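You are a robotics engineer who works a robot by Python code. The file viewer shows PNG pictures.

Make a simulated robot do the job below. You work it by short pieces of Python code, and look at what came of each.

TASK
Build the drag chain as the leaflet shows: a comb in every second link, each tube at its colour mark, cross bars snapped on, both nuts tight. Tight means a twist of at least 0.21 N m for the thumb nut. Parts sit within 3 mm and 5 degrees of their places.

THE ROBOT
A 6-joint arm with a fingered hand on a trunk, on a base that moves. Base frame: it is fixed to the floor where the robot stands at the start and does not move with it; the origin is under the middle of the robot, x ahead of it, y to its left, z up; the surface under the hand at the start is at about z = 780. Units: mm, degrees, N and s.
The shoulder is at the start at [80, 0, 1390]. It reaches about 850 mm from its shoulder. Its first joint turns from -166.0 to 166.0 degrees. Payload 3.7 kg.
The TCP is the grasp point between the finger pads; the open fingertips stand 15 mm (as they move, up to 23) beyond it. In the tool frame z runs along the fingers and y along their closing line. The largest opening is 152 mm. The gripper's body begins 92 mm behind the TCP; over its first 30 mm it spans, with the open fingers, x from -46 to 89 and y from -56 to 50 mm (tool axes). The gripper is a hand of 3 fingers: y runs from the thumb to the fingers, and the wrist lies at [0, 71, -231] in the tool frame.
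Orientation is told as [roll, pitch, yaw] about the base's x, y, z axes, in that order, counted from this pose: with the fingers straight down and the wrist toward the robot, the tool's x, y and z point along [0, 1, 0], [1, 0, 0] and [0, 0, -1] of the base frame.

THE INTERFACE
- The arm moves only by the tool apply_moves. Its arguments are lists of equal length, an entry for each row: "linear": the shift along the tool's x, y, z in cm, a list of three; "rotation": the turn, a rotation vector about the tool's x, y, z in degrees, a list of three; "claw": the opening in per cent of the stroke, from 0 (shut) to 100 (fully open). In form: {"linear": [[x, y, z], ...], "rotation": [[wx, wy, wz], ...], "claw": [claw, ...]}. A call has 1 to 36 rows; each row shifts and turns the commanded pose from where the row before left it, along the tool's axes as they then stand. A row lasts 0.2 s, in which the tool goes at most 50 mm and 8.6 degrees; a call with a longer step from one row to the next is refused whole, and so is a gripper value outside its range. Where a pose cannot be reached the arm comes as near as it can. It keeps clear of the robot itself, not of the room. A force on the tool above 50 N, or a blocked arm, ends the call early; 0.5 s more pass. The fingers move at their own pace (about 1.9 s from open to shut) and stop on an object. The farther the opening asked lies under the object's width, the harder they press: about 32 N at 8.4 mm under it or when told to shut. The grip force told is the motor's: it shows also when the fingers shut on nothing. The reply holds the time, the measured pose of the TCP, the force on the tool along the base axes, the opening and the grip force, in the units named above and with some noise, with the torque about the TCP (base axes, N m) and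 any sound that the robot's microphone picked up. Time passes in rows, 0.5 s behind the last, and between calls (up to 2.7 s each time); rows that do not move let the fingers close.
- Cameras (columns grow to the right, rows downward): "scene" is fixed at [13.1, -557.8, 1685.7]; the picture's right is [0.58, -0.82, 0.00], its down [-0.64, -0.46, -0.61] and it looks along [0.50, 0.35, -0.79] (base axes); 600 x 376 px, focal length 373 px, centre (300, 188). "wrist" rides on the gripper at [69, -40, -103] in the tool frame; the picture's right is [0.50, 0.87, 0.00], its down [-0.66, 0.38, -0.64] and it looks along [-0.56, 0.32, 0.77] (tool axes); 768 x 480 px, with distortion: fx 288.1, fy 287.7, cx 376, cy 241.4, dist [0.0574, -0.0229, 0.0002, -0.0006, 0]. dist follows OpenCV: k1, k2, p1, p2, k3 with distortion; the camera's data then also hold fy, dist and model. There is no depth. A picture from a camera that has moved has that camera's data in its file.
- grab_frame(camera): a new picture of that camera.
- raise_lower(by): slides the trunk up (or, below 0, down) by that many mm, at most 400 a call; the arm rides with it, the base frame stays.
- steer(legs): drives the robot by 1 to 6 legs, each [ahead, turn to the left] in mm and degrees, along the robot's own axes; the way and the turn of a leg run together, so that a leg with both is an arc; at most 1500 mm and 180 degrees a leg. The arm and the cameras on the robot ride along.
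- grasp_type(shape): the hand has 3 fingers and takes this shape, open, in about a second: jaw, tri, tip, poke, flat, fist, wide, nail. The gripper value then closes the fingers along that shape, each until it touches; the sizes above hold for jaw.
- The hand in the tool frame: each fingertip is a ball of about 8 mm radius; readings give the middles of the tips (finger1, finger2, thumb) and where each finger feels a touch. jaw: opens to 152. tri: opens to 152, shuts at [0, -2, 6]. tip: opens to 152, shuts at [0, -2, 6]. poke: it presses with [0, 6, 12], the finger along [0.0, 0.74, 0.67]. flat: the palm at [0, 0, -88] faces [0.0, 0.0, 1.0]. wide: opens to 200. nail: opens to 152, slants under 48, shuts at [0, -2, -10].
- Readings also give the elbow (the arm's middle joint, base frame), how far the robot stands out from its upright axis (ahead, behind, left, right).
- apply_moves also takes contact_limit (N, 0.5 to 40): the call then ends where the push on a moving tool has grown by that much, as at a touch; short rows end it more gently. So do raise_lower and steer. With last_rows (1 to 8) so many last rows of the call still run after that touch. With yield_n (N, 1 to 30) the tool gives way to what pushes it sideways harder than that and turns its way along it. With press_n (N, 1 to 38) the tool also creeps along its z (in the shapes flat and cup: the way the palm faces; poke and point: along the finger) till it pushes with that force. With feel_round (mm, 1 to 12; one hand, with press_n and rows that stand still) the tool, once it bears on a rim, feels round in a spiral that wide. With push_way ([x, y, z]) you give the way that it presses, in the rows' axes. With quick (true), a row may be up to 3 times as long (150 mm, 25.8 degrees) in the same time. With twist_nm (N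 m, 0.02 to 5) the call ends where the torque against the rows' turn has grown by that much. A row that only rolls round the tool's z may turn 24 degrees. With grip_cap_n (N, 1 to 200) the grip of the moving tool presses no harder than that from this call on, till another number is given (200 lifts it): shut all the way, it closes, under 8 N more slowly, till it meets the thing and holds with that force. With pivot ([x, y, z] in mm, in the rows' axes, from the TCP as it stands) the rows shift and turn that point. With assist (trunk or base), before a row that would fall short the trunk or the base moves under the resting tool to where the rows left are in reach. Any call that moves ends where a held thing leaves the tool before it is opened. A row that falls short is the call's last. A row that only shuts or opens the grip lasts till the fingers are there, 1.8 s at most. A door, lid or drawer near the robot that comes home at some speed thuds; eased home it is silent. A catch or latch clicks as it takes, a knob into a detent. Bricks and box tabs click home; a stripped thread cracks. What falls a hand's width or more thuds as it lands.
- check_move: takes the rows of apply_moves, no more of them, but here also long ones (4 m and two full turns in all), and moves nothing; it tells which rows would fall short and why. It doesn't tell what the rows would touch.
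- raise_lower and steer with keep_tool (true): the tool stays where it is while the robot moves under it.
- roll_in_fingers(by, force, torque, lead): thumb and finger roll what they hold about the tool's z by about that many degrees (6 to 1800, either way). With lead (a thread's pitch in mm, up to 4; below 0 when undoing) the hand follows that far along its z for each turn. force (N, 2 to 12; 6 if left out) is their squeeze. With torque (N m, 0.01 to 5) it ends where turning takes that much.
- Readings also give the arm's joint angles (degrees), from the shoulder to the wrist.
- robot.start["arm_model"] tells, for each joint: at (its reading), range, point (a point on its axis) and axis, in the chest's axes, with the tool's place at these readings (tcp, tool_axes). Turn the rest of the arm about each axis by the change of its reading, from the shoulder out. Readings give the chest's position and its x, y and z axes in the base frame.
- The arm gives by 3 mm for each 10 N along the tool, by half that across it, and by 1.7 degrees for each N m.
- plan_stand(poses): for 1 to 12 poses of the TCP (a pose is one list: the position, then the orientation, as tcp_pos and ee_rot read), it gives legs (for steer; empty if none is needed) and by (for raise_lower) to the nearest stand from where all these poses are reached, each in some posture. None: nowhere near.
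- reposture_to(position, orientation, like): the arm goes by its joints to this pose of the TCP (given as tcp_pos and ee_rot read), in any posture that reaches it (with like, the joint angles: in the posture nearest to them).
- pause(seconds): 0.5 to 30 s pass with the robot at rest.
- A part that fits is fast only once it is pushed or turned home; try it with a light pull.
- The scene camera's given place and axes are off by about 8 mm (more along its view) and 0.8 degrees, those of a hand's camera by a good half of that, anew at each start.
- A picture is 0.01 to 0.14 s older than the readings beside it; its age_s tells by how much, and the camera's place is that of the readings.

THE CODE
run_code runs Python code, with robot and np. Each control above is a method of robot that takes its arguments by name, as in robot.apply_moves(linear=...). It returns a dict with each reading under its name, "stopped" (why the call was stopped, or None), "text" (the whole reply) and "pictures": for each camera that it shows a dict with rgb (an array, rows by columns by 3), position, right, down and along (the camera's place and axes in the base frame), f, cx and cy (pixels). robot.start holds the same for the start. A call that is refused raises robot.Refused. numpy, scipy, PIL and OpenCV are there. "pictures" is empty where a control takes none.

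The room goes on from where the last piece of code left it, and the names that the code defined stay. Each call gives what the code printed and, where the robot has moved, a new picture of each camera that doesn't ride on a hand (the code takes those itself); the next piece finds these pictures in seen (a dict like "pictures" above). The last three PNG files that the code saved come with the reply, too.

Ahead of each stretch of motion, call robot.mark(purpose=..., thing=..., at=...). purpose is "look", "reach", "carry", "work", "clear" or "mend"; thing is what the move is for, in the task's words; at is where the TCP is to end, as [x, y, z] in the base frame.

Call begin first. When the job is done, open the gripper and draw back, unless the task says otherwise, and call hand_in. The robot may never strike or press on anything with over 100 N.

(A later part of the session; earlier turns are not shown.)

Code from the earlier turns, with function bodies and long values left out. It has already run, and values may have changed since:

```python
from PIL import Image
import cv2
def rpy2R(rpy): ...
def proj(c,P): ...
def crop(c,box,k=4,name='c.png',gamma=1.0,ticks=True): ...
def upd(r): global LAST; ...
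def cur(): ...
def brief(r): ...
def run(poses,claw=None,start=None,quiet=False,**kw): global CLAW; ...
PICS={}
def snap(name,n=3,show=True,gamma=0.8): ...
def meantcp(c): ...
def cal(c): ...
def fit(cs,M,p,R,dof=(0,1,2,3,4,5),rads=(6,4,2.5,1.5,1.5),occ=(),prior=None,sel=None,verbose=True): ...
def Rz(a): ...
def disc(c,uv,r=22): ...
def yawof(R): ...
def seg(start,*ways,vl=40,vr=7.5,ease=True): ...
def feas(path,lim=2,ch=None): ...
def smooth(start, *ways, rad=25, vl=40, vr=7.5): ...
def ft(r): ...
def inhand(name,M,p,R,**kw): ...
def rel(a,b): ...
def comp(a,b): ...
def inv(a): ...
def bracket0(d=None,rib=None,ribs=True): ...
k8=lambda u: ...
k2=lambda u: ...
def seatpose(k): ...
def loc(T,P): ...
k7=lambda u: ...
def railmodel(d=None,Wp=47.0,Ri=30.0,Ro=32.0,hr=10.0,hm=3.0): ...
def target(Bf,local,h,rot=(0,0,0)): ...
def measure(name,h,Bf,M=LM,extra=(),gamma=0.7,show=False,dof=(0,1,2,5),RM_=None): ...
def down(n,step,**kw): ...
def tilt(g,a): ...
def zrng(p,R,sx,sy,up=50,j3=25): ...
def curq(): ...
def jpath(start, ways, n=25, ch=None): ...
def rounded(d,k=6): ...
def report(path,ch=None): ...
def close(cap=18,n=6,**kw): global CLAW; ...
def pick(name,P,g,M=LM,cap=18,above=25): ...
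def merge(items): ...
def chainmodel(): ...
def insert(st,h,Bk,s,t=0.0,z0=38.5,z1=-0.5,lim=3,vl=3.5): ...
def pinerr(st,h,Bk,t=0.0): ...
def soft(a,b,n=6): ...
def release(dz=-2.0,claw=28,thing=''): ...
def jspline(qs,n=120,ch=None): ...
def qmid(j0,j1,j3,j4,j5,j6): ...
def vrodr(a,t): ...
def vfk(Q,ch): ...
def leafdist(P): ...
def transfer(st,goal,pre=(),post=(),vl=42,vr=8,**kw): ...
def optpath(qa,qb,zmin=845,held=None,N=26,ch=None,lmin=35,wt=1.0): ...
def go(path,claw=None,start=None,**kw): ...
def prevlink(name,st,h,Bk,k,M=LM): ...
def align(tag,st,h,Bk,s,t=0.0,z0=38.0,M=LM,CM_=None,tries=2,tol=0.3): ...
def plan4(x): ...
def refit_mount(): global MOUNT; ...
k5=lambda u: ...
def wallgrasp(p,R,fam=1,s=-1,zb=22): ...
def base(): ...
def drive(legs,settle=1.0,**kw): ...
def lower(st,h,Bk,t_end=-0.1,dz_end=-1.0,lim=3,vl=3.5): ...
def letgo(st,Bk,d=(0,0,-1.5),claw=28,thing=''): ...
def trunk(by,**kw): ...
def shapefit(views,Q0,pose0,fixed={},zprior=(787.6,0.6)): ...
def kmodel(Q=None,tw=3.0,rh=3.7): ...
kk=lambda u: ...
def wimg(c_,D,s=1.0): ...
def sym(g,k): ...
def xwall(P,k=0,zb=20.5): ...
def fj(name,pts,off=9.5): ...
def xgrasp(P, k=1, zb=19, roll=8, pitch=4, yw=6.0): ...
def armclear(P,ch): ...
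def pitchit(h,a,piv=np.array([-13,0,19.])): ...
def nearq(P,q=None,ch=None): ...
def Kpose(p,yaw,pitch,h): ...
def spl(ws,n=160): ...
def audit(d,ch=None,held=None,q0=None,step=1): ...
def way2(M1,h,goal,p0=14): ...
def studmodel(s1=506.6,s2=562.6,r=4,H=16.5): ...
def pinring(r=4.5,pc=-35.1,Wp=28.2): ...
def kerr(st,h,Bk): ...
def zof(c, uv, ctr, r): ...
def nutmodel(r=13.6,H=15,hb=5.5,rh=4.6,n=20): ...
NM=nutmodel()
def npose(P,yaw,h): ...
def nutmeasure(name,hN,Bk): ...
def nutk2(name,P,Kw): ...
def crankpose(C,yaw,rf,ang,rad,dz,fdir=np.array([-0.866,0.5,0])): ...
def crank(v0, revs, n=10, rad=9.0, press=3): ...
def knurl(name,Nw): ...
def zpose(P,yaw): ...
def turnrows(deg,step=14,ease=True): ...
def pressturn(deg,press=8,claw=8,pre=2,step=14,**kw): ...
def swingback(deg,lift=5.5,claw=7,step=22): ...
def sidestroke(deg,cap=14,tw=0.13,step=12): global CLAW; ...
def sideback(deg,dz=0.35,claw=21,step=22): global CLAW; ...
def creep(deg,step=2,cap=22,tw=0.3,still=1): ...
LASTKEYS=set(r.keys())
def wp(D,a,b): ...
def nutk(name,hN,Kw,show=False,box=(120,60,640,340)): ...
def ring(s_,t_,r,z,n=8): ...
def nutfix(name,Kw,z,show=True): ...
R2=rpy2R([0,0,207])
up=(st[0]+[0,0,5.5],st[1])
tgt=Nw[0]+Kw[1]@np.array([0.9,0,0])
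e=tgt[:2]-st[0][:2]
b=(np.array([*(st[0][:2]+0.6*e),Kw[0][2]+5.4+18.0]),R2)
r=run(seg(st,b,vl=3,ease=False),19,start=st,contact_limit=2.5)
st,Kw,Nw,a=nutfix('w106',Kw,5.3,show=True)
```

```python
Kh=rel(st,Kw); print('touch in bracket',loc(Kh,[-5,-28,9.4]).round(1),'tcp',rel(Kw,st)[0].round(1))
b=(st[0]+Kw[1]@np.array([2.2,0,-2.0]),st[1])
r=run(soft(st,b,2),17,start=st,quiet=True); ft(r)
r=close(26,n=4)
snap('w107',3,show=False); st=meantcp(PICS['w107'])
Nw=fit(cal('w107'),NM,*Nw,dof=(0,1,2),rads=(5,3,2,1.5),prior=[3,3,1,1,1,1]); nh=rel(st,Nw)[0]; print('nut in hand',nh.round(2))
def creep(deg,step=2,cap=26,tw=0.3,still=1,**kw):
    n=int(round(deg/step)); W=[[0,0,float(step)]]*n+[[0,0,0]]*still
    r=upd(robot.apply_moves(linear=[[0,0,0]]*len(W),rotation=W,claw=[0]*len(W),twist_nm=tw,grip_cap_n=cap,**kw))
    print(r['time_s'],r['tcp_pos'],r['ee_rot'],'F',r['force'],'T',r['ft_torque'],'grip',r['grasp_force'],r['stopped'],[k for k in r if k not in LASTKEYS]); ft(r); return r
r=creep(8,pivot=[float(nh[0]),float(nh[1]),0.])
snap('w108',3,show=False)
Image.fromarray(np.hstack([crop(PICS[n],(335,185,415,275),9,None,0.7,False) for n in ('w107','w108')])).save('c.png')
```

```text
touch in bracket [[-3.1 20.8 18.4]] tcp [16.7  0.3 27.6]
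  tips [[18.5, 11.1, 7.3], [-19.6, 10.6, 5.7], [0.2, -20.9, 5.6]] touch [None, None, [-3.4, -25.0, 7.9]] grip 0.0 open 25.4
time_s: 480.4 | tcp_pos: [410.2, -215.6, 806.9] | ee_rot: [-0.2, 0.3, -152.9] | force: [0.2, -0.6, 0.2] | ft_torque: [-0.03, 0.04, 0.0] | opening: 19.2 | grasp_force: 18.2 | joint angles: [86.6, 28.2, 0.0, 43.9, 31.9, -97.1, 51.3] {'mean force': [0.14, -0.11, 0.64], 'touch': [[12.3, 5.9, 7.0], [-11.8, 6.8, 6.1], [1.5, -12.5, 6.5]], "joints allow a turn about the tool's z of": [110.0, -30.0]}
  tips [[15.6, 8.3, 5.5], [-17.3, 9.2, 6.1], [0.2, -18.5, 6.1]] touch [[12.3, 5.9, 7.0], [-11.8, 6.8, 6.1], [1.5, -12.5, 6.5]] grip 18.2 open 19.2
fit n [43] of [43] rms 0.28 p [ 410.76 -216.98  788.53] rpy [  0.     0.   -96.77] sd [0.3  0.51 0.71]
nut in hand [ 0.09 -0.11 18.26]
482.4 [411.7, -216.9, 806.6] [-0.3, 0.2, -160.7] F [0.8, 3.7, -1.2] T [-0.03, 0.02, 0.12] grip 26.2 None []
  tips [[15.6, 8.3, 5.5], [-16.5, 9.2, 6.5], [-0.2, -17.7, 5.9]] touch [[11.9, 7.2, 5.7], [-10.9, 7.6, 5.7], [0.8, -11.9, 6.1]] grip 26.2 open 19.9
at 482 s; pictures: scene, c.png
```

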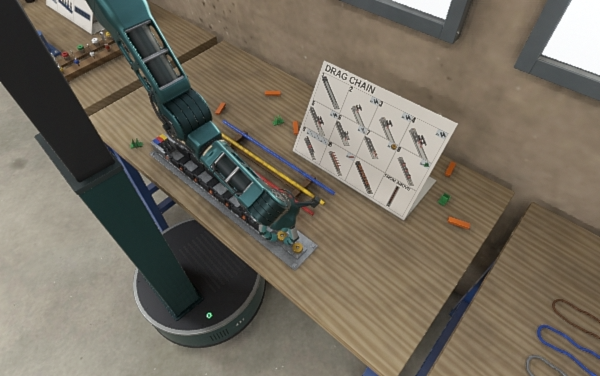

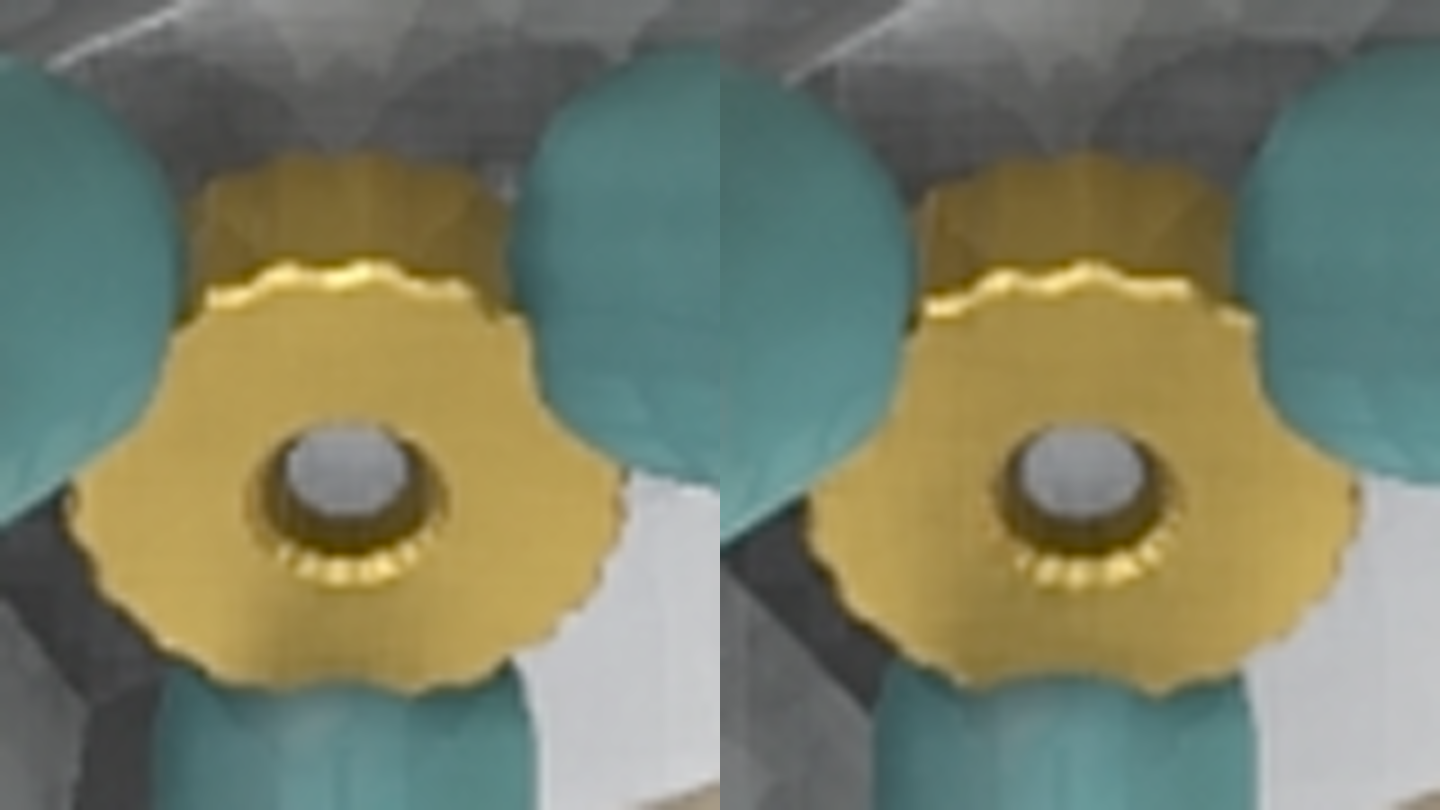

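```python
import inspect
c=snap('w200',3)
robot.mark(purpose='work',thing='thumb nut',at=[411.7,-216.9,806.6])
r=creep(4,pivot=[float(x) for x in nh],still=2)
```

```text
483.5 [411.4, -217.1, 806.6] [-0.6, 0.2, -163.2] F [-0.1, 0.9, 0.7] T [0.09, 0.09, 0.27] grip 26.0 stopped in row 4: the torque grew by the amount asked; the commanded pose is now the measured one ['mean force', 'stopped in row 4']
  tips [[15.6, 8.3, 5.5], [-16.5, 9.2, 6.5], [-0.3, -18.1, 5.4]] touch [[12.4, 7.1, 5.6], [-15.6, 8.8, 3.8], [1.5, -12.9, 6.2]] grip 26.0 open 20.5
at 483 s; pictures: scene, w200.png
```

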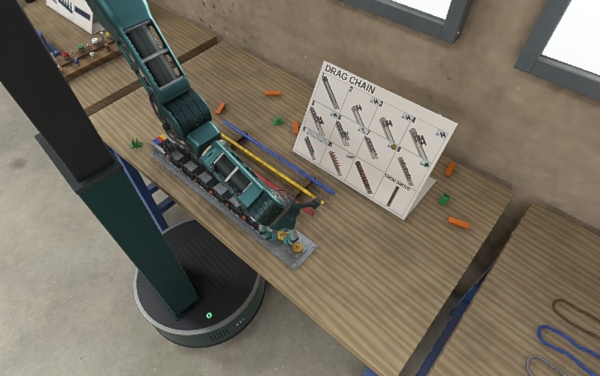

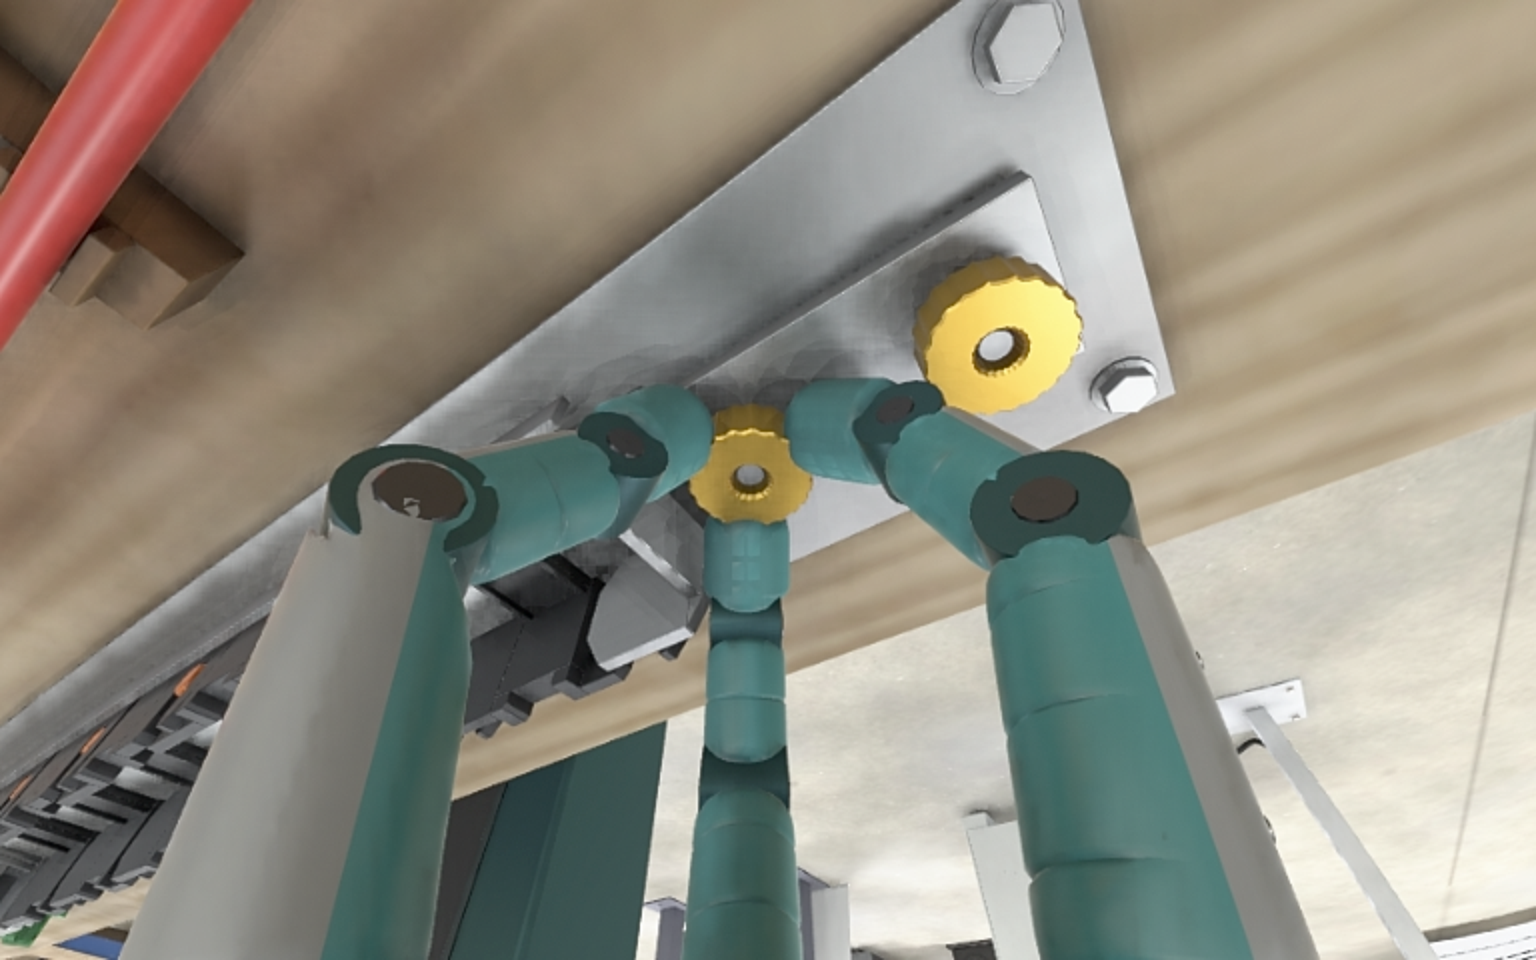

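```python
c=snap('w201',3,show=False)
p,R=cur(); P=p+R@nh; print(P)
# open, then swing back about the nut
piv=[float(x) for x in nh]
r=upd(robot.apply_moves(linear=[[0,0,0]]*4,rotation=[[0,0,0],[0,0,-5.5],[0,0,-5.5],[0,0,0]],claw=[17]*4,pivot=piv)); brief(r); ft(r)
r=close(26,n=3)
c=snap('w202',3,show=False)
p,R=cur(); print(p+R@nh)
```

```text
[ 411.53832416 -216.94749251  788.34016852]
time_s: 485.8 | tcp_pos: [410.1, -217.3, 805.7] | ee_rot: [-0.7, 0.2, -152.6] | force: [0.6, 0.4, 1.4] | ft_torque: [0.03, 0.01, 0.01] | opening: 26.1 | grasp_force: 0.1 | joint angles: [86.4, 29.3, 0.0, 41.6, 31.5, -96.4, 50.8] {'touch': [[12.1, 4.9, 5.1], [-13.0, 6.0, 6.3], [-1.5, -16.5, 6.5]], "joints allow a turn about the tool's z of": [110.0, -30.0]}
  tips [[18.0, 9.8, 5.8], [-18.7, 11.2, 5.9], [1.1, -19.9, 5.7]] touch [[12.1, 4.9, 5.1], [-13.0, 6.0, 6.3], [-1.5, -16.5, 6.5]] grip 0.1 open 26.1
time_s: 486.8 | tcp_pos: [409.7, -218.3, 805.3] | ee_rot: [-0.7, 0.1, -152.6] | force: [-1.6, -1.4, 0.5] | ft_torque: [0.02, 0.01, 0.06] | opening: 25.0 | grasp_force: 26.0 | joint angles: [86.4, 29.2, 0.0, 41.6, 31.4, -96.4, 50.7] {'mean force': [-1.4, -0.78, 0.24], 'touch': [[11.4, 4.9, 5.0], [-12.3, 5.7, 5.5], [-0.5, -14.1, 5.3]], "joints allow a turn about the tool's z of": [110.0, -30.0]}
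  tips [[15.2, 9.2, 5.4], [-16.4, 9.3, 5.2], [0.4, -19.3, 4.4]] touch [[11.4, 4.9, 5.0], [-12.3, 5.7, 5.5], [-0.5, -14.1, 5.3]] grip 26.0 open 25.0
[ 409.76494841 -218.11102188  787.04010113]
at 487 s; pictures: scene
```

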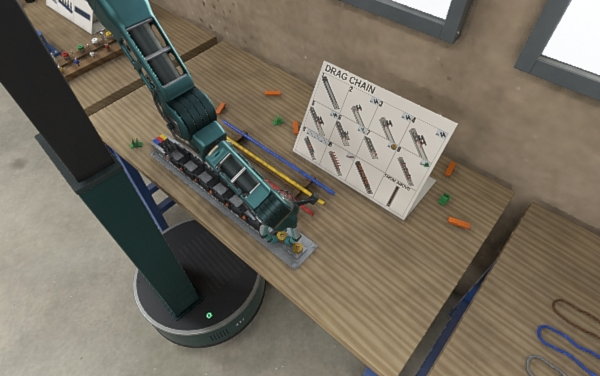

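```python
ims=[]
for n in ['w200','w201','w202']:
    a=PICS[n]['rgb'][185:285,325:425]
    ims.append(cv2.resize(a,(500,500),interpolation=cv2.INTER_CUBIC))
Image.fromarray(np.hstack(ims)).save('cmp.png')
```

```text
at 487 s; pictures: cmp.png
```

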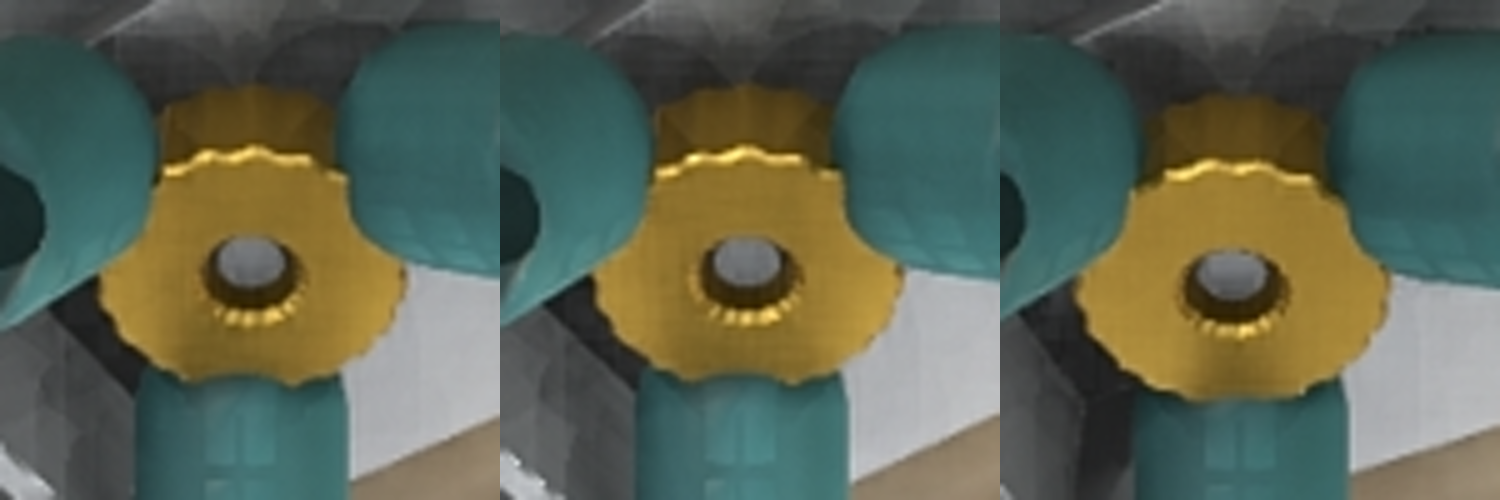

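```python
hN=inhand('w202',NM,np.array(nh)+[0,-1.2,-1],np.diag([1,-1,-1.]),dof=(0,1,2),rads=(4,2.5,1.5),prior=[3,3,0.7,2,2,1],verbose=False); print(hN[0])
piv=[float(x) for x in hN[0]]
r=creep(8,pivot=piv,still=2,tw=0.33)
c=snap('w203',3,show=False)
ims=[cv2.resize(PICS[n]['rgb'][165:305,305:445],(700,700),interpolation=cv2.INTER_CUBIC) for n in ['w202','w203']]
Image.fromarray(np.hstack(ims)).save('cmp.png')
```

```text
[-0.78358683 -0.6369506  17.03452739]
488.5 [409.8, -218.0, 805.2] [-0.6, -0.1, -160.3] F [-1.5, 0.0, 0.3] T [-0.04, 0.0, 0.17] grip 25.9 None ['mean force']
  tips [[15.2, 9.2, 5.4], [-16.4, 9.3, 5.2], [-0.1, -18.9, 4.3]] touch [[11.1, 5.6, 5.3], [-13.2, 6.0, 5.1], [0.0, -12.7, 4.8]] grip 25.9 open 25.0
at 488 s; pictures: scene, cmp.png
```

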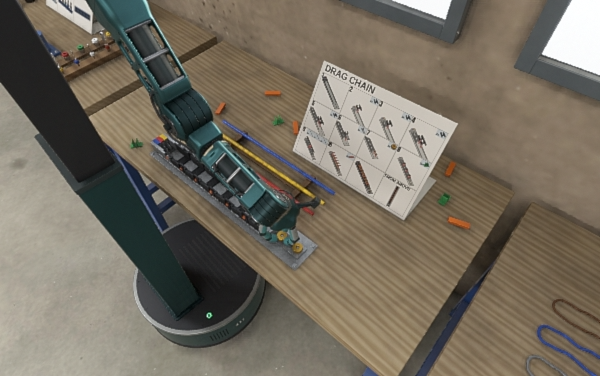

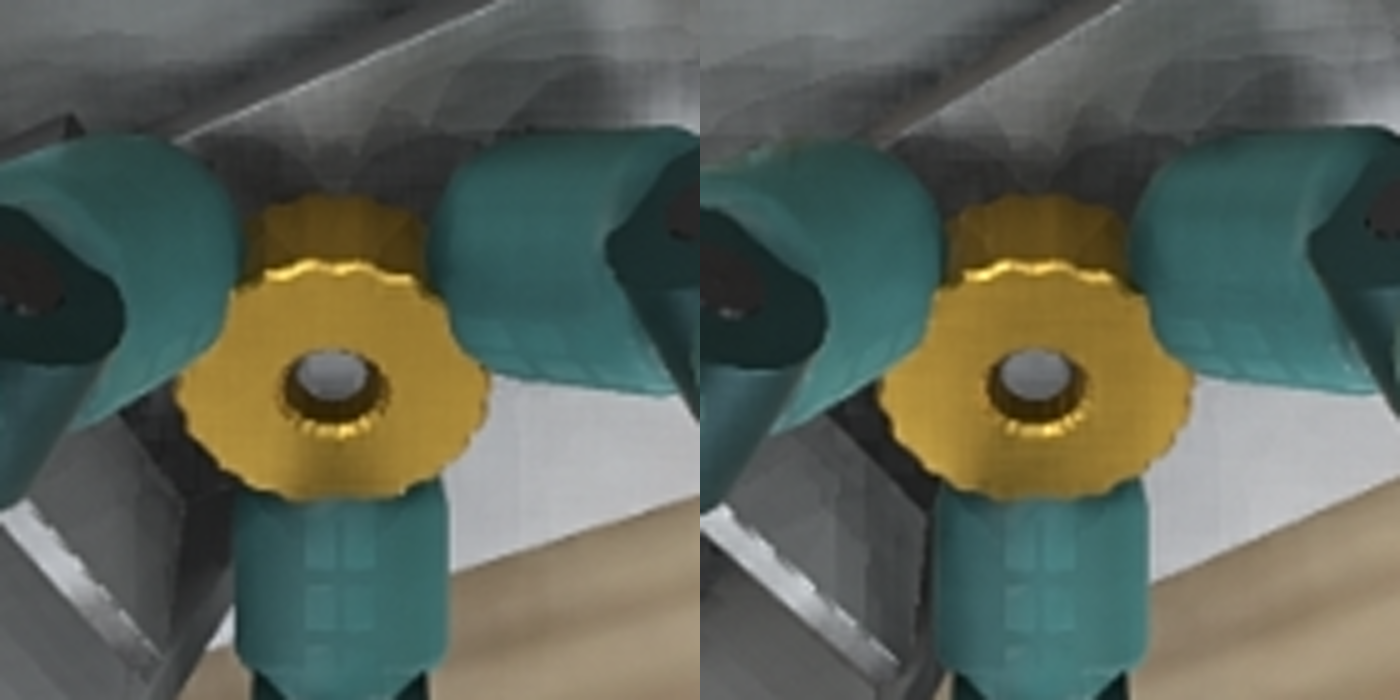

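```python
r=creep(4,pivot=piv,still=2,tw=0.33)
c=snap('w204',3,show=False)
ims=[cv2.resize(PICS[n]['rgb'][165:305,305:445],(700,700),interpolation=cv2.INTER_CUBIC) for n in ['w203','w204']]
Image.fromarray(np.hstack(ims)).save('cmp.png')
```

```text
489.7 [409.4, -217.9, 805.3] [-0.8, 0.2, -163.0] F [-2.5, -0.4, 0.2] T [0.04, 0.02, 0.27] grip 25.8 stopped in row 4: the torque grew by the amount asked; the commanded pose is now the measured one ['mean force', 'stopped in row 4']
  tips [[15.2, 9.2, 5.4], [-16.4, 9.3, 5.2], [-0.5, -19.2, 5.3]] touch [[10.7, 5.1, 5.0], [-14.6, 6.3, 4.1], [0.5, -13.8, 4.2]] grip 25.8 open 25.3
at 490 s; pictures: scene, cmp.png
```

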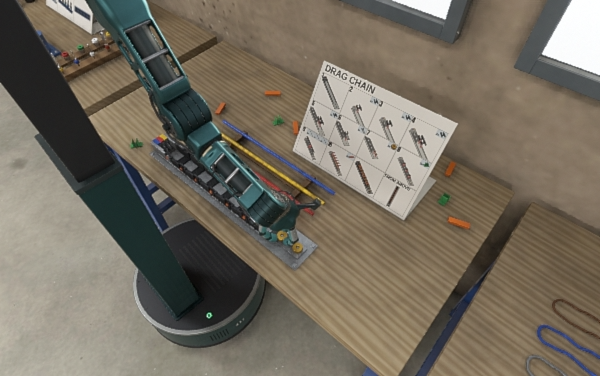

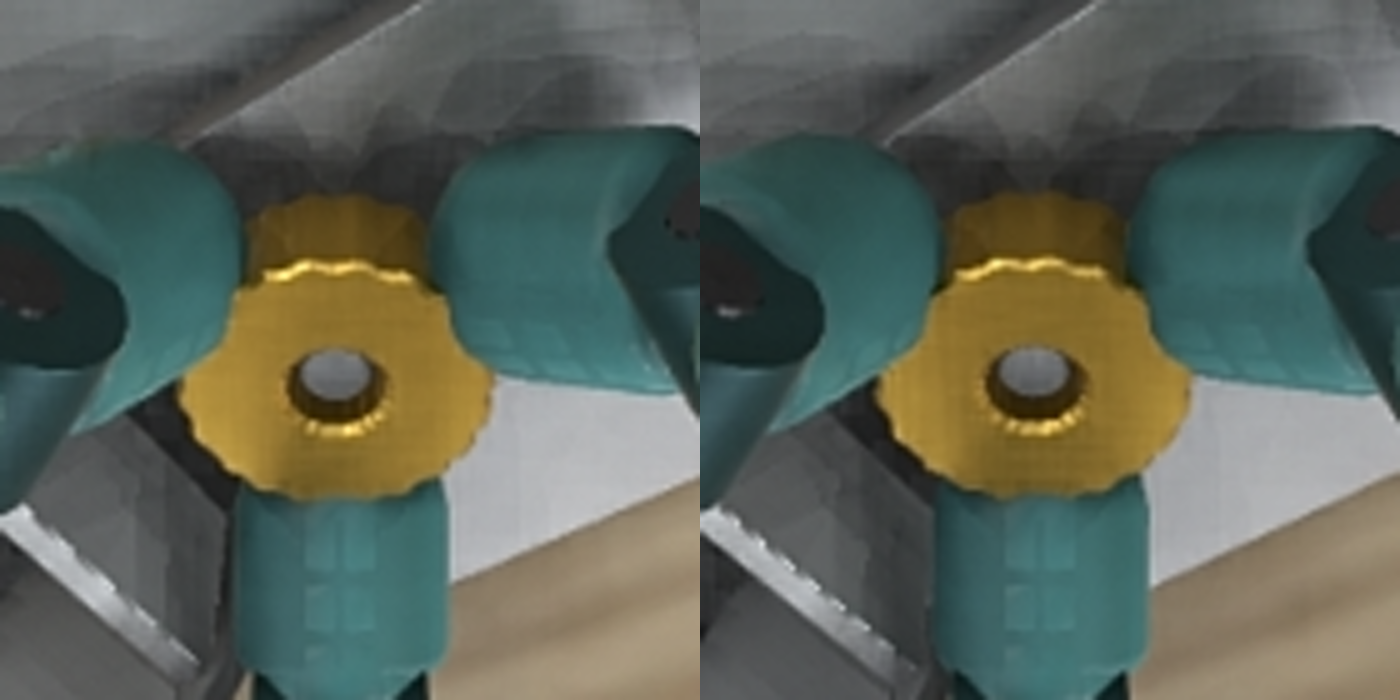

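```python
r=upd(robot.apply_moves(linear=[[0,0,0]]*4,rotation=[[0,0,0],[0,0,-5.5],[0,0,-5.5],[0,0,0]],claw=[19]*4,pivot=piv)); brief(r); ft(r)
r=close(26,n=2)
c=snap('w205',3,show=False)
hN=inhand('w205',NM,*hN,dof=(0,1,2),rads=(4,2.5,1.5),prior=[3,3,0.7,2,2,1],verbose=False); print(hN[0])
piv=[float(x) for x in hN[0]]
r=creep(8,pivot=piv,still=2,tw=0.5)
c=snap('w206',3,show=False)
ims=[cv2.resize(PICS[n]['rgb'][165:305,305:445],(500,500),interpolation=cv2.INTER_CUBIC) for n in ['w204','w205','w206']]
Image.fromarray(np.hstack(ims)).save('cmp.png')
```

```text
time_s: 491.0 | tcp_pos: [410.3, -217.4, 806.7] | ee_rot: [-0.7, 0.2, -152.5] | force: [-0.5, -1.4, 0.5] | ft_torque: [-0.03, -0.01, -0.02] | opening: 27.8 | grasp_force: 0.1 | joint angles: [86.4, 29.4, 0.0, 41.4, 31.4, -96.4, 50.8] {'touch': [[11.6, 6.6, 6.6], [-12.7, 4.9, 6.9], [-1.7, -19.1, 6.2]], "joints allow a turn about the tool's z of": [110.0, -30.0]}
  tips [[17.7, 10.0, 6.3], [-17.6, 10.0, 6.0], [0.4, -21.1, 5.1]] touch [[11.6, 6.6, 6.6], [-12.7, 4.9, 6.9], [-1.7, -19.1, 6.2]] grip 0.1 open 27.8
time_s: 491.8 | tcp_pos: [410.4, -217.7, 804.6] | ee_rot: [-0.7, 0.2, -152.6] | force: [-1.9, -2.0, 0.4] | ft_torque: [-0.01, -0.03, -0.08] | opening: 27.0 | grasp_force: 26.4 | joint angles: [86.5, 29.4, 0.0, 41.1, 31.4, -96.2, 50.7] {'mean force': [-2.16, -1.68, -0.16], 'touch': [[11.9, 5.4, 4.2], [-11.1, 6.3, 4.0], [-0.2, -13.4, 5.2]], "joints allow a turn about the tool's z of": [110.0, -30.0]}
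  tips [[15.0, 8.9, 5.1], [-14.4, 9.0, 4.1], [0.5, -18.4, 5.6]] touch [[11.9, 5.4, 4.2], [-11.1, 6.3, 4.0], [-0.2, -13.4, 5.2]] grip 26.4 open 27.0
[-0.62704609 -0.87236125 16.87030478]
493.1 [410.2, -217.4, 804.5] [-0.6, 0.2, -160.1] F [-1.8, -0.7, 0.3] T [-0.01, -0.02, 0.15] grip 25.5 None ['mean force']
  tips [[15.0, 8.9, 5.1], [-16.3, 8.8, 4.7], [0.6, -18.6, 4.1]] touch [[11.8, 5.4, 5.4], [-12.1, 4.9, 3.7], [0.5, -13.6, 3.7]] grip 25.5 open 27.7
at 493 s; pictures: scene, cmp.png
```

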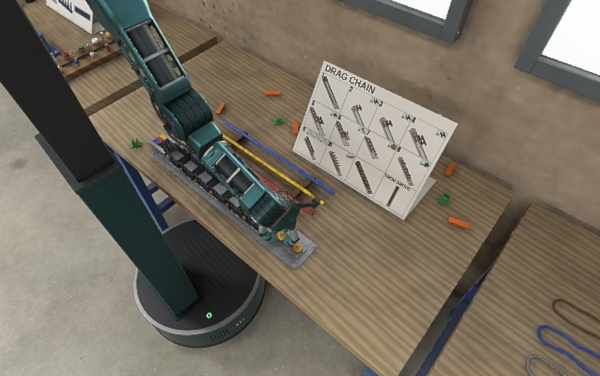

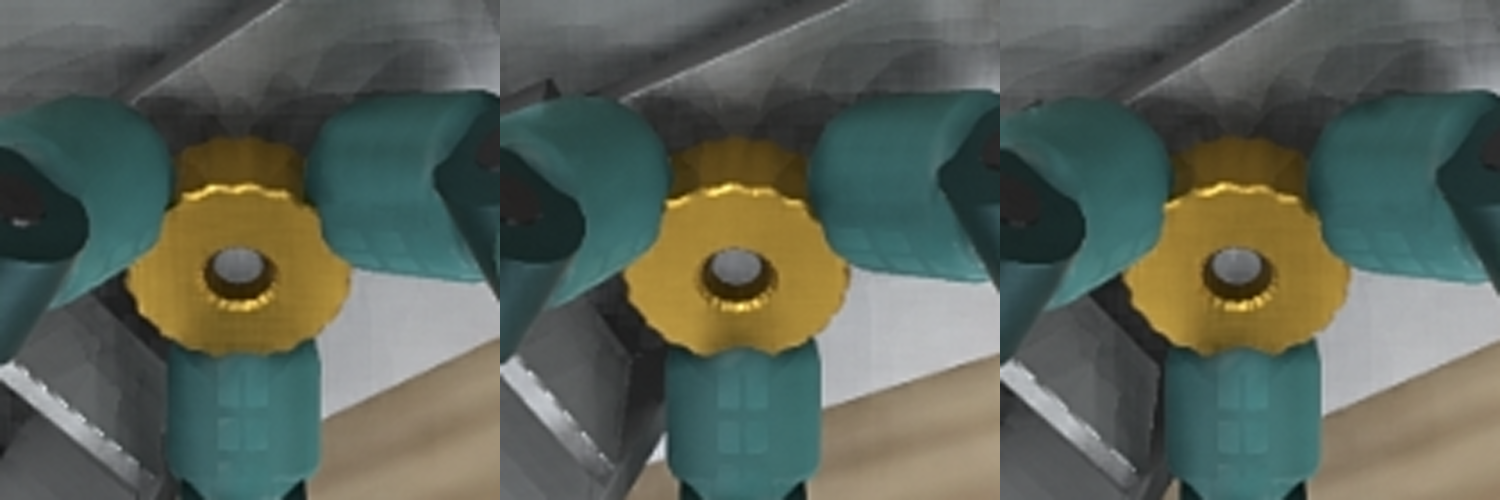

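```python
from scipy.ndimage import map_coordinates
def rectnut(name,h0):
    h=inhand(name,NM,*h0,dof=(0,1,2),rads=(4,2.5,1.5),prior=[3,3,0.7,2,2,1],verbose=False)
    st=meantcp(PICS[name]); c=cal(name); Nw=comp(st,h)
    return c,Nw,st
print(NM.__dict__.keys())
for n in ['w200','w206']:
    c,Nw,st=rectnut(n,hN); print(Nw[0],Nw[1][:,2])
```

```text
dict_keys(['solids', 'H', 'E'])
[ 412.4264769  -218.1147879   789.80725098] [-0.00136854 -0.00628203  0.99997933]
[ 410.7991818  -217.16822629  787.39018264] [ 0.00013656 -0.01113435  0.999938  ]
at 493 s; pictures: none, as the robot has not moved
```

```python
print([ (np.array(s[0] if isinstance(s,(tuple,list)) else s).shape) for s in NM.solids] if isinstance(NM.solids,list) else type(NM.solids))
E=np.array(NM.E) if not isinstance(NM.E,(list,tuple)) else NM.E
try:
    print(np.array(NM.solids[0]).max(0),np.array(NM.solids[0]).min(0),len(NM.solids))
    for s in NM.solids: print(np.array(s).max(0),np.array(s).min(0))
except Exception as e: print(e)
```

```text
[(40, 3)]
[13.6 13.6 15. ] [-13.6 -13.6   5.5] 1
[13.6 13.6 15. ] [-13.6 -13.6   5.5]
at 493 s; pictures: none, as the robot has not moved
```

```python
outs=[]
for n in ['w200','w201','w202','w203','w204','w205','w206']:
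    c,Nw,st=rectnut(n,hN)
    ctr=Nw[0]+Nw[1][:,2]*15
    th=np.radians(np.arange(0,360,0.5)); rr=np.linspace(11,16,60)
    P=ctr+np.stack([np.outer(rr,np.cos(th)),np.outer(rr,np.sin(th)),np.zeros((60,720))],-1)
    uv=proj(c,P); im=np.stack([map_coordinates(c['rgb'][:,:,k].astype(float),[uv[...,1],uv[...,0]],order=3) for k in range(3)],-1)
    im=np.clip(im*1.3,0,255).astype(np.uint8); outs.append(cv2.resize(im,(1440,120)))
    g=im[15:45,:,0].astype(float).mean(0)
    g=g-np.convolve(np.r_[g[-40:],g,g[:40]],np.ones(41)/41,'same')[40:-40]
    yw=yawof(st[1]); res=[]
    for N in (16,18,20,24):
        tot=[]
        for cen in (yw+120,yw+240,yw+0):
            w=np.exp(-(((np.degrees(th)-cen+180)%360-180)/28)**4)
            z=(g*w*np.exp(1j*N*th)).sum(); tot.append((round(abs(z)),round(np.degrees(np.angle(z))/N,1)))
        res.append((N,tot))
    print(n,round(yw,1),res)
Image.fromarray(np.vstack(outs)).save('cmp.png')
```

```text
w200 -70.7 [(16, [(447, np.float64(-4.1)), (712, np.float64(-0.7)), (396, np.float64(-9.6))]), (18, [(645, np.float64(2.5)), (679, np.float64(-1.8)), (602, np.float64(3.9))]), (20, [(761, np.float64(7.9)), (551, np.float64(-2.7)), (742, np.float64(-3.1))]), (24, [(680, np.float64(1.0)), (117, np.float64(-3.2)), (710, np.float64(1.5))])]
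w201 -73.2 [(16, [(628, np.float64(-4.9)), (575, np.float64(-0.6)), (561, np.float64(-11.0))]), (18, [(786, np.float64(1.2)), (540, np.float64(-2.0)), (728, np.float64(2.2))]), (20, [(855, np.float64(6.3)), (441, np.float64(-3.4)), (806, np.float64(-5.0))]), (24, [(709, np.float64(-1.1)), (134, np.float64(-6.2)), (644, np.float64(-0.6))])]
w202 -62.6 [(16, [(223, np.float64(-9.7)), (627, np.float64(-8.6)), (725, np.float64(9.5))]), (18, [(249, np.float64(1.4)), (552, np.float64(-7.2)), (913, np.float64(1.6))]), (20, [(404, np.float64(9.0)), (470, np.float64(-6.3)), (963, np.float64(-4.6))]), (24, [(562, np.float64(3.6)), (248, np.float64(-5.9)), (605, np.float64(0.9))])]
w203 -70.3 [(16, [(102, np.float64(9.6)), (596, np.float64(7.1)), (877, np.float64(4.2))]), (18, [(338, np.float64(-2.5)), (669, np.float64(6.0)), (1035, np.float64(-3.9))]), (20, [(569, np.float64(3.6)), (684, np.float64(4.8)), (1009, np.float64(7.7))]), (24, [(666, np.float64(-2.7)), (487, np.float64(2.7)), (498, np.float64(-5.0))])]
w204 -73.0 [(16, [(173, np.float64(9.0)), (665, np.float64(5.4)), (805, np.float64(3.0))]), (18, [(383, np.float64(-4.4)), (737, np.float64(3.9)), (879, np.float64(-5.2))]), (20, [(559, np.float64(1.8)), (742, np.float64(2.6)), (785, np.float64(6.3))]), (24, [(577, np.float64(-4.3)), (527, np.float64(0.6)), (325, np.float64(-5.7))])]
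w205 -62.6 [(16, [(664, np.float64(7.6)), (251, np.float64(-8.2)), (769, np.float64(2.3))]), (18, [(676, np.float64(-6.4)), (101, np.float64(-1.6)), (936, np.float64(-4.8))]), (20, [(570, np.float64(0.5)), (368, np.float64(0.4)), (967, np.float64(7.6))]), (24, [(206, np.float64(-4.0)), (675, np.float64(0.7)), (577, np.float64(-3.5))])]
w206 -70.1 [(16, [(639, np.float64(3.8)), (444, np.float64(4.7)), (698, np.float64(-0.8))]), (18, [(589, np.float64(9.8)), (259, np.float64(3.3)), (886, np.float64(-8.3))]), (20, [(448, np.float64(-3.2)), (65, np.float64(2.3)), (952, np.float64(3.7))]), (24, [(161, np.float64(-5.5)), (194, np.float64(-6.4)), (620, np.float64(6.9))])]
at 493 s; pictures: cmp.png
```

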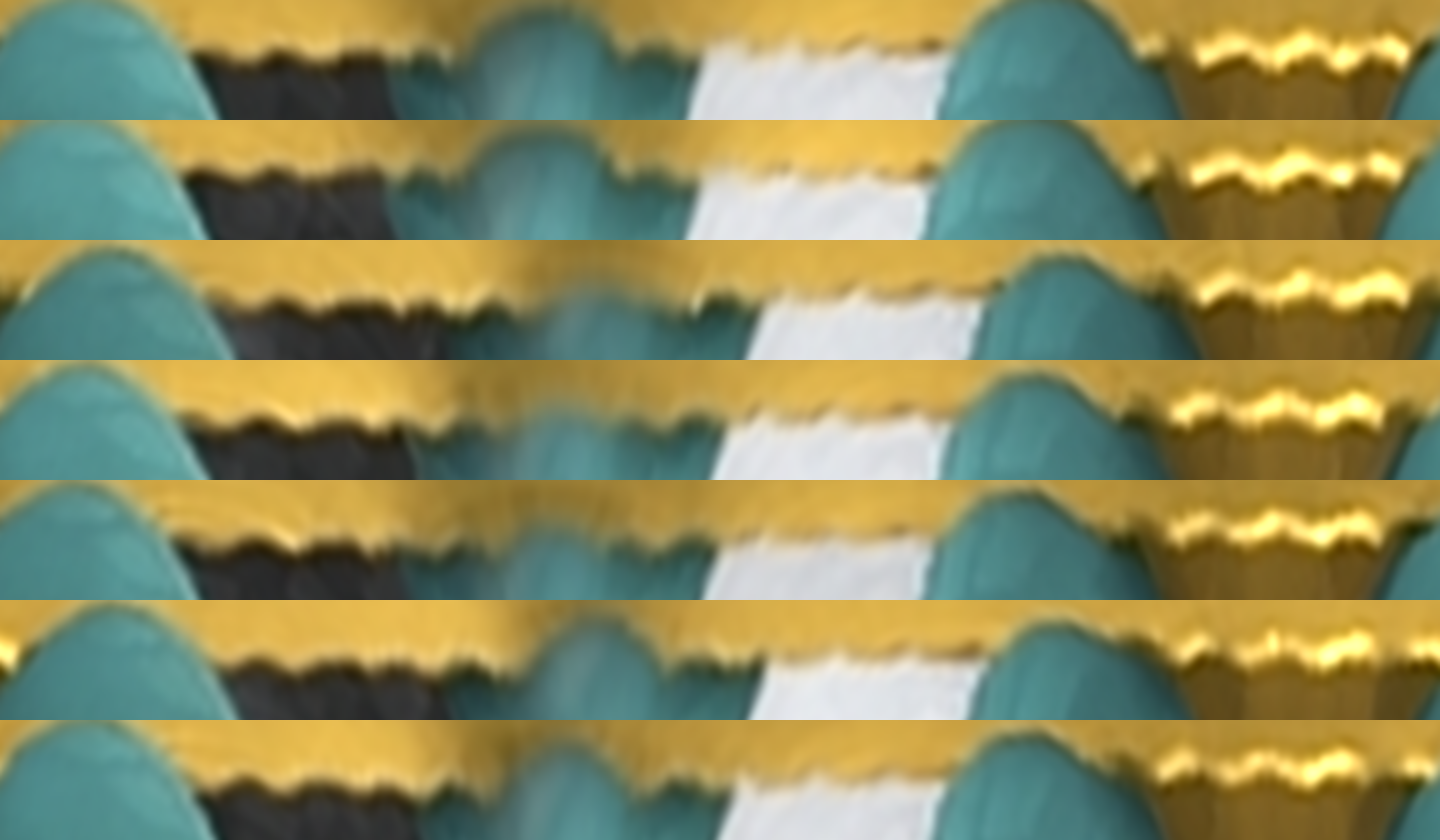

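```python
def knurl(n):
    c,Nw,st=rectnut(n,hN); ctr=Nw[0]+Nw[1][:,2]*15
    th=np.radians(np.arange(0,360,0.5)); rr=np.linspace(11,16,60)
    P=ctr+np.stack([np.outer(rr,np.cos(th)),np.outer(rr,np.sin(th)),np.zeros((60,720))],-1)
    uv=proj(c,P); im=np.stack([map_coordinates(c['rgb'][:,:,k].astype(float),[uv[...,1],uv[...,0]],order=3) for k in range(3)],-1)
    return cv2.resize(np.clip(im*1.3,0,255).astype(np.uint8),(1440,120))
def stroke(back,fw,name,cap=30):
    global hN,piv
    r=upd(robot.apply_moves(linear=[[0,0,0]]*4,rotation=[[0,0,0],[0,0,-back/2],[0,0,-back/2],[0,0,0]],claw=[20]*4,pivot=piv)); brief(r); ft(r)
    r=close(cap,n=2)
    c=snap(name+'a',3,show=False)
    hN=inhand(name+'a',NM,*hN,dof=(0,1,2),rads=(4,2.5,1.5),prior=[3,3,0.7,2,2,1],verbose=False); print(hN[0])
    piv=[float(x) for x in hN[0]]
    r=creep(fw,step=fw/4,pivot=piv,still=0,tw=0.55,cap=cap)
    c=snap(name+'b',3,show=False)
stroke(9,10,'w207')
Image.fromarray(np.vstack([knurl(n) for n in ['w206','w207a','w207b']])).save('cmp.png')
```

```text
time_s: 494.4 | tcp_pos: [410.9, -217.2, 804.9] | ee_rot: [-0.3, 0.2, -151.3] | force: [0.1, -0.1, 0.4] | ft_torque: [0.01, -0.02, -0.03] | opening: 30.2 | grasp_force: 0.0 | joint angles: [86.4, 29.5, 0.0, 41.1, 31.1, -96.7, 49.5] {'touch': [[12.1, 7.0, 5.3], [-11.9, 6.0, 5.0], [-1.0, -12.8, 5.2]], "joints allow a turn about the tool's z of": [110.0, -30.0]}
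  tips [[18.2, 9.5, 5.2], [-17.8, 10.3, 5.6], [0.0, -19.8, 5.2]] touch [[12.1, 7.0, 5.3], [-11.9, 6.0, 5.0], [-1.0, -12.8, 5.2]] grip 0.0 open 30.2
time_s: 495.4 | tcp_pos: [410.9, -217.7, 804.3] | ee_rot: [-0.3, 0.2, -151.4] | force: [-1.7, -3.4, -0.1] | ft_torque: [-0.01, 0.04, 0.0] | opening: 28.8 | grasp_force: 30.1 | joint angles: [86.4, 29.5, 0.0, 41.1, 31.1, -96.5, 49.6] {'mean force': [-1.1, -1.58, -0.14], 'touch': [[11.8, 5.6, 3.4], [-12.5, 5.9, 3.8], [-1.0, -14.1, 3.8]], "joints allow a turn about the tool's z of": [110.0, -30.0]}
  tips [[15.7, 9.4, 4.1], [-15.6, 8.4, 4.9], [0.2, -18.5, 4.6]] touch [[11.8, 5.6, 3.4], [-12.5, 5.9, 3.8], [-1.0, -14.1, 3.8]] grip 30.1 open 28.8
[-0.81246212 -0.51302818 16.69753905]
496.6 [410.4, -216.6, 805.0] [-0.9, 0.2, -160.9] F [-2.7, -1.8, -0.3] T [0.02, -0.07, 0.24] grip 30.0 None []
  tips [[15.0, 9.0, 4.6], [-15.6, 9.4, 4.1], [0.2, -19.3, 3.9]] touch [[12.3, 5.2, 4.0], [-10.7, 4.9, 4.9], [0.5, -14.0, 4.3]] grip 30.0 open 28.2
at 497 s; pictures: scene, cmp.png
```

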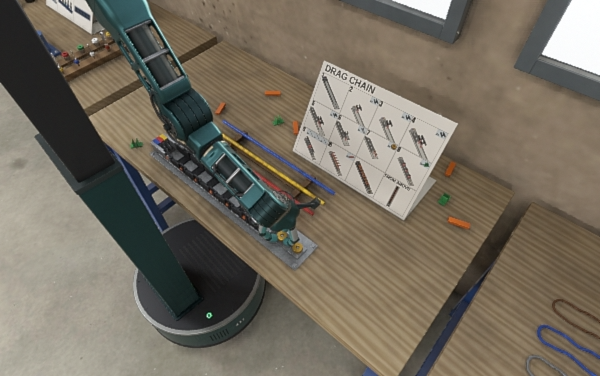

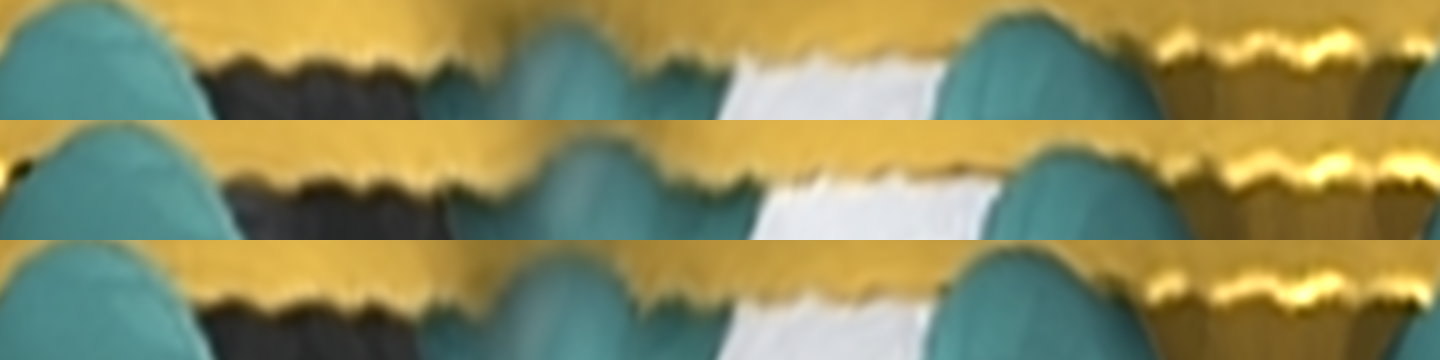

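```python
stroke(10,10,'w208')
Image.fromarray(np.vstack([knurl(n) for n in ['w207b','w208a','w208b']])).save('cmp.png')
```

```text
time_s: 497.9 | tcp_pos: [409.9, -217.6, 806.1] | ee_rot: [-0.5, 0.2, -151.4] | force: [-1.1, -1.1, -1.1] | ft_torque: [-0.01, -0.01, -0.01] | opening: 30.2 | grasp_force: 0.0 | joint angles: [86.3, 29.7, 0.0, 40.7, 31.0, -96.6, 49.7] {'touch': [[11.5, 6.8, 5.3], [-12.4, 5.7, 5.0], [-0.2, -14.4, 5.0]], "joints allow a turn about the tool's z of": [110.0, -30.0]}
  tips [[19.2, 10.2, 4.3], [-17.2, 9.4, 5.5], [-0.3, -20.7, 5.1]] touch [[11.5, 6.8, 5.3], [-12.4, 5.7, 5.0], [-0.2, -14.4, 5.0]] grip 0.0 open 30.2
time_s: 498.7 | tcp_pos: [409.8, -217.9, 805.6] | ee_rot: [-0.6, 0.2, -151.5] | force: [-0.1, -1.0, 0.9] | ft_torque: [0.0, 0.01, -0.04] | opening: 28.5 | grasp_force: 20.8 | joint angles: [86.3, 29.8, 0.0, 40.5, 31.0, -96.5, 49.7] {'mean force': [-0.28, -0.8, -0.01], 'touch': [[10.9, 6.2, 4.6], [-12.5, 6.5, 3.9], [-0.7, -14.5, 4.3]], "joints allow a turn about the tool's z of": [110.0, -30.0]}
  tips [[16.2, 8.7, 3.3], [-16.4, 9.0, 3.8], [-0.4, -18.7, 4.6]] touch [[10.9, 6.2, 4.6], [-12.5, 6.5, 3.9], [-0.7, -14.5, 4.3]] grip 20.8 open 28.5
[-0.62626873 -0.94538097 16.65538069]
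499.9 [409.7, -217.9, 805.1] [-0.8, 0.2, -161.0] F [-2.8, -1.4, 0.6] T [-0.03, -0.04, 0.22] grip 30.3 None []
  tips [[14.7, 8.5, 3.9], [-14.5, 8.8, 3.7], [-0.4, -18.7, 4.6]] touch [[11.0, 4.9, 4.0], [-11.4, 5.6, 3.9], [0.6, -14.5, 4.3]] grip 30.3 open 28.2
at 500 s; pictures: scene, cmp.png
```

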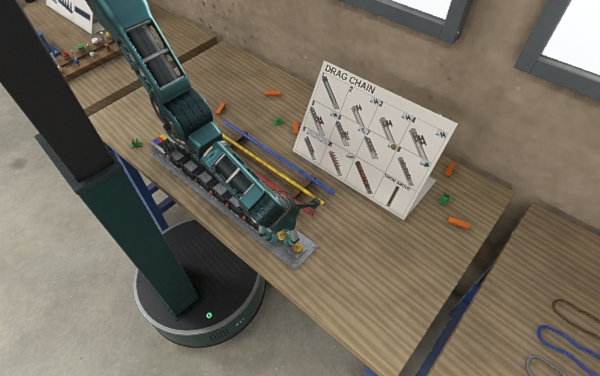

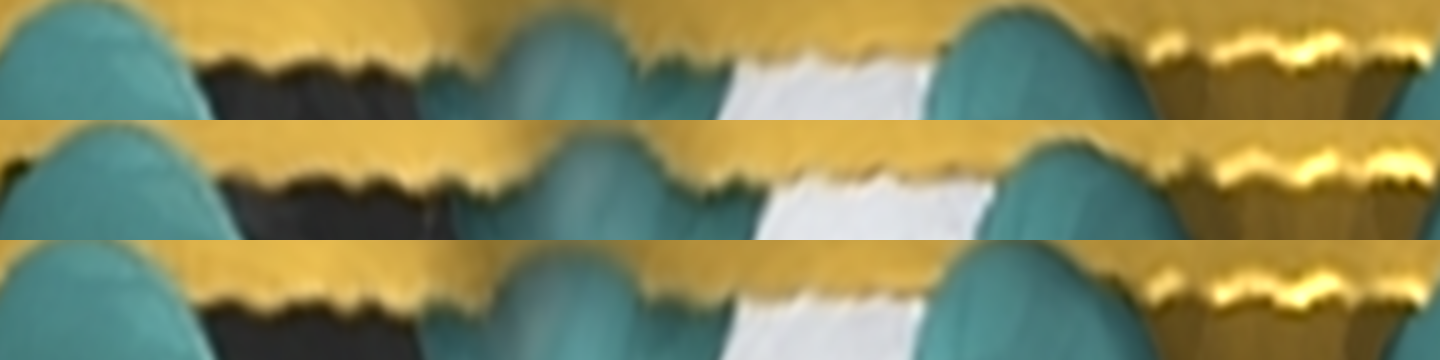

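```python
def kphase(n):
    c,Nw,st=rectnut(n,hN); ctr=Nw[0]+Nw[1][:,2]*15
    th=np.radians(np.arange(0,360,0.5)); rr=np.linspace(11.5,15.5,41)
    P=ctr+np.stack([np.outer(rr,np.cos(th)),np.outer(rr,np.sin(th)),np.zeros((41,720))],-1)
    uv=proj(c,P); im=np.stack([map_coordinates(c['rgb'][:,:,k].astype(float),[uv[...,1],uv[...,0]],order=3) for k in range(3)],-1)
    out=[]
    for (a,b,ch) in ((60,98,0),(192,232,2)):
        sl=slice(2*a,2*b); g=im[:,sl,ch]; g=(g-g[-5:].mean(0))/(g[:5].mean(0)-g[-5:].mean(0)); e=g.sum(0)*0.1; t=th[sl]
        res=[]
        for N in (18,20):
            Am=np.stack([np.ones_like(t),t-t.mean(),(t-t.mean())**2,np.cos(N*t),np.sin(N*t)],1); x,rs=np.linalg.lstsq(Am,e,rcond=None)[:2]
            res.append((round(float(np.degrees(np.arctan2(x[4],x[3]))/N),1),round(float(np.hypot(*x[3:])),2),round(float(np.sqrt(rs[0]/len(t))),3)))
        out.append(res)
    return out
for n in ['w200','w201','w202','w203','w204','w205','w206','w207a','w207b','w208a','w208b']: print(n,kphase(n))
T=[upd(robot.pause(seconds=0.5))['ft_torque'] for i in range(3)]; print(T)
```

```text
w200 [[(-0.1, 0.24, 0.049), (7.8, 0.23, 0.062)], [(7.8, 0.1, 0.057), (-8.1, 0.1, 0.054)]]
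w201 [[(-1.2, 0.23, 0.079), (6.8, 0.21, 0.107)], [(7.3, 0.09, 0.04), (-8.5, 0.08, 0.051)]]
w202 [[(-0.3, 0.22, 0.055), (7.4, 0.22, 0.047)], [(4.9, 0.13, 0.042), (7.5, 0.13, 0.046)]]
w203 [[(-5.8, 0.24, 0.039), (2.6, 0.24, 0.063)], [(-0.2, 0.12, 0.044), (3.0, 0.12, 0.049)]]
w204 [[(-6.6, 0.29, 0.07), (1.9, 0.26, 0.113)], [(0.6, 0.09, 0.063), (3.8, 0.07, 0.07)]]
w205 [[(-6.3, 0.24, 0.06), (2.2, 0.23, 0.07)], [(-1.2, 0.14, 0.051), (2.3, 0.15, 0.05)]]
w206 [[(-9.4, 0.24, 0.04), (-0.9, 0.23, 0.065)], [(-6.5, 0.14, 0.034), (-2.7, 0.14, 0.033)]]
w207a [[(-9.2, 0.22, 0.057), (-0.4, 0.22, 0.049)], [(-4.4, 0.08, 0.077), (-0.3, 0.09, 0.07)]]
w207b [[(7.6, 0.18, 0.089), (-3.8, 0.2, 0.068)], [(-8.0, 0.12, 0.146), (-5.2, 0.15, 0.133)]]
w208a [[(8.4, 0.19, 0.053), (-2.8, 0.19, 0.055)], [(-7.9, 0.13, 0.076), (-4.2, 0.13, 0.08)]]
w208b [[(6.4, 0.14, 0.12), (-4.8, 0.17, 0.099)], [(-6.8, 0.04, 0.173), (-6.7, 0.08, 0.167)]]
[[0.02, -0.05, 0.27], [-0.01, -0.06, 0.19], [-0.03, -0.06, 0.28]]
at 501 s; pictures: scene
```

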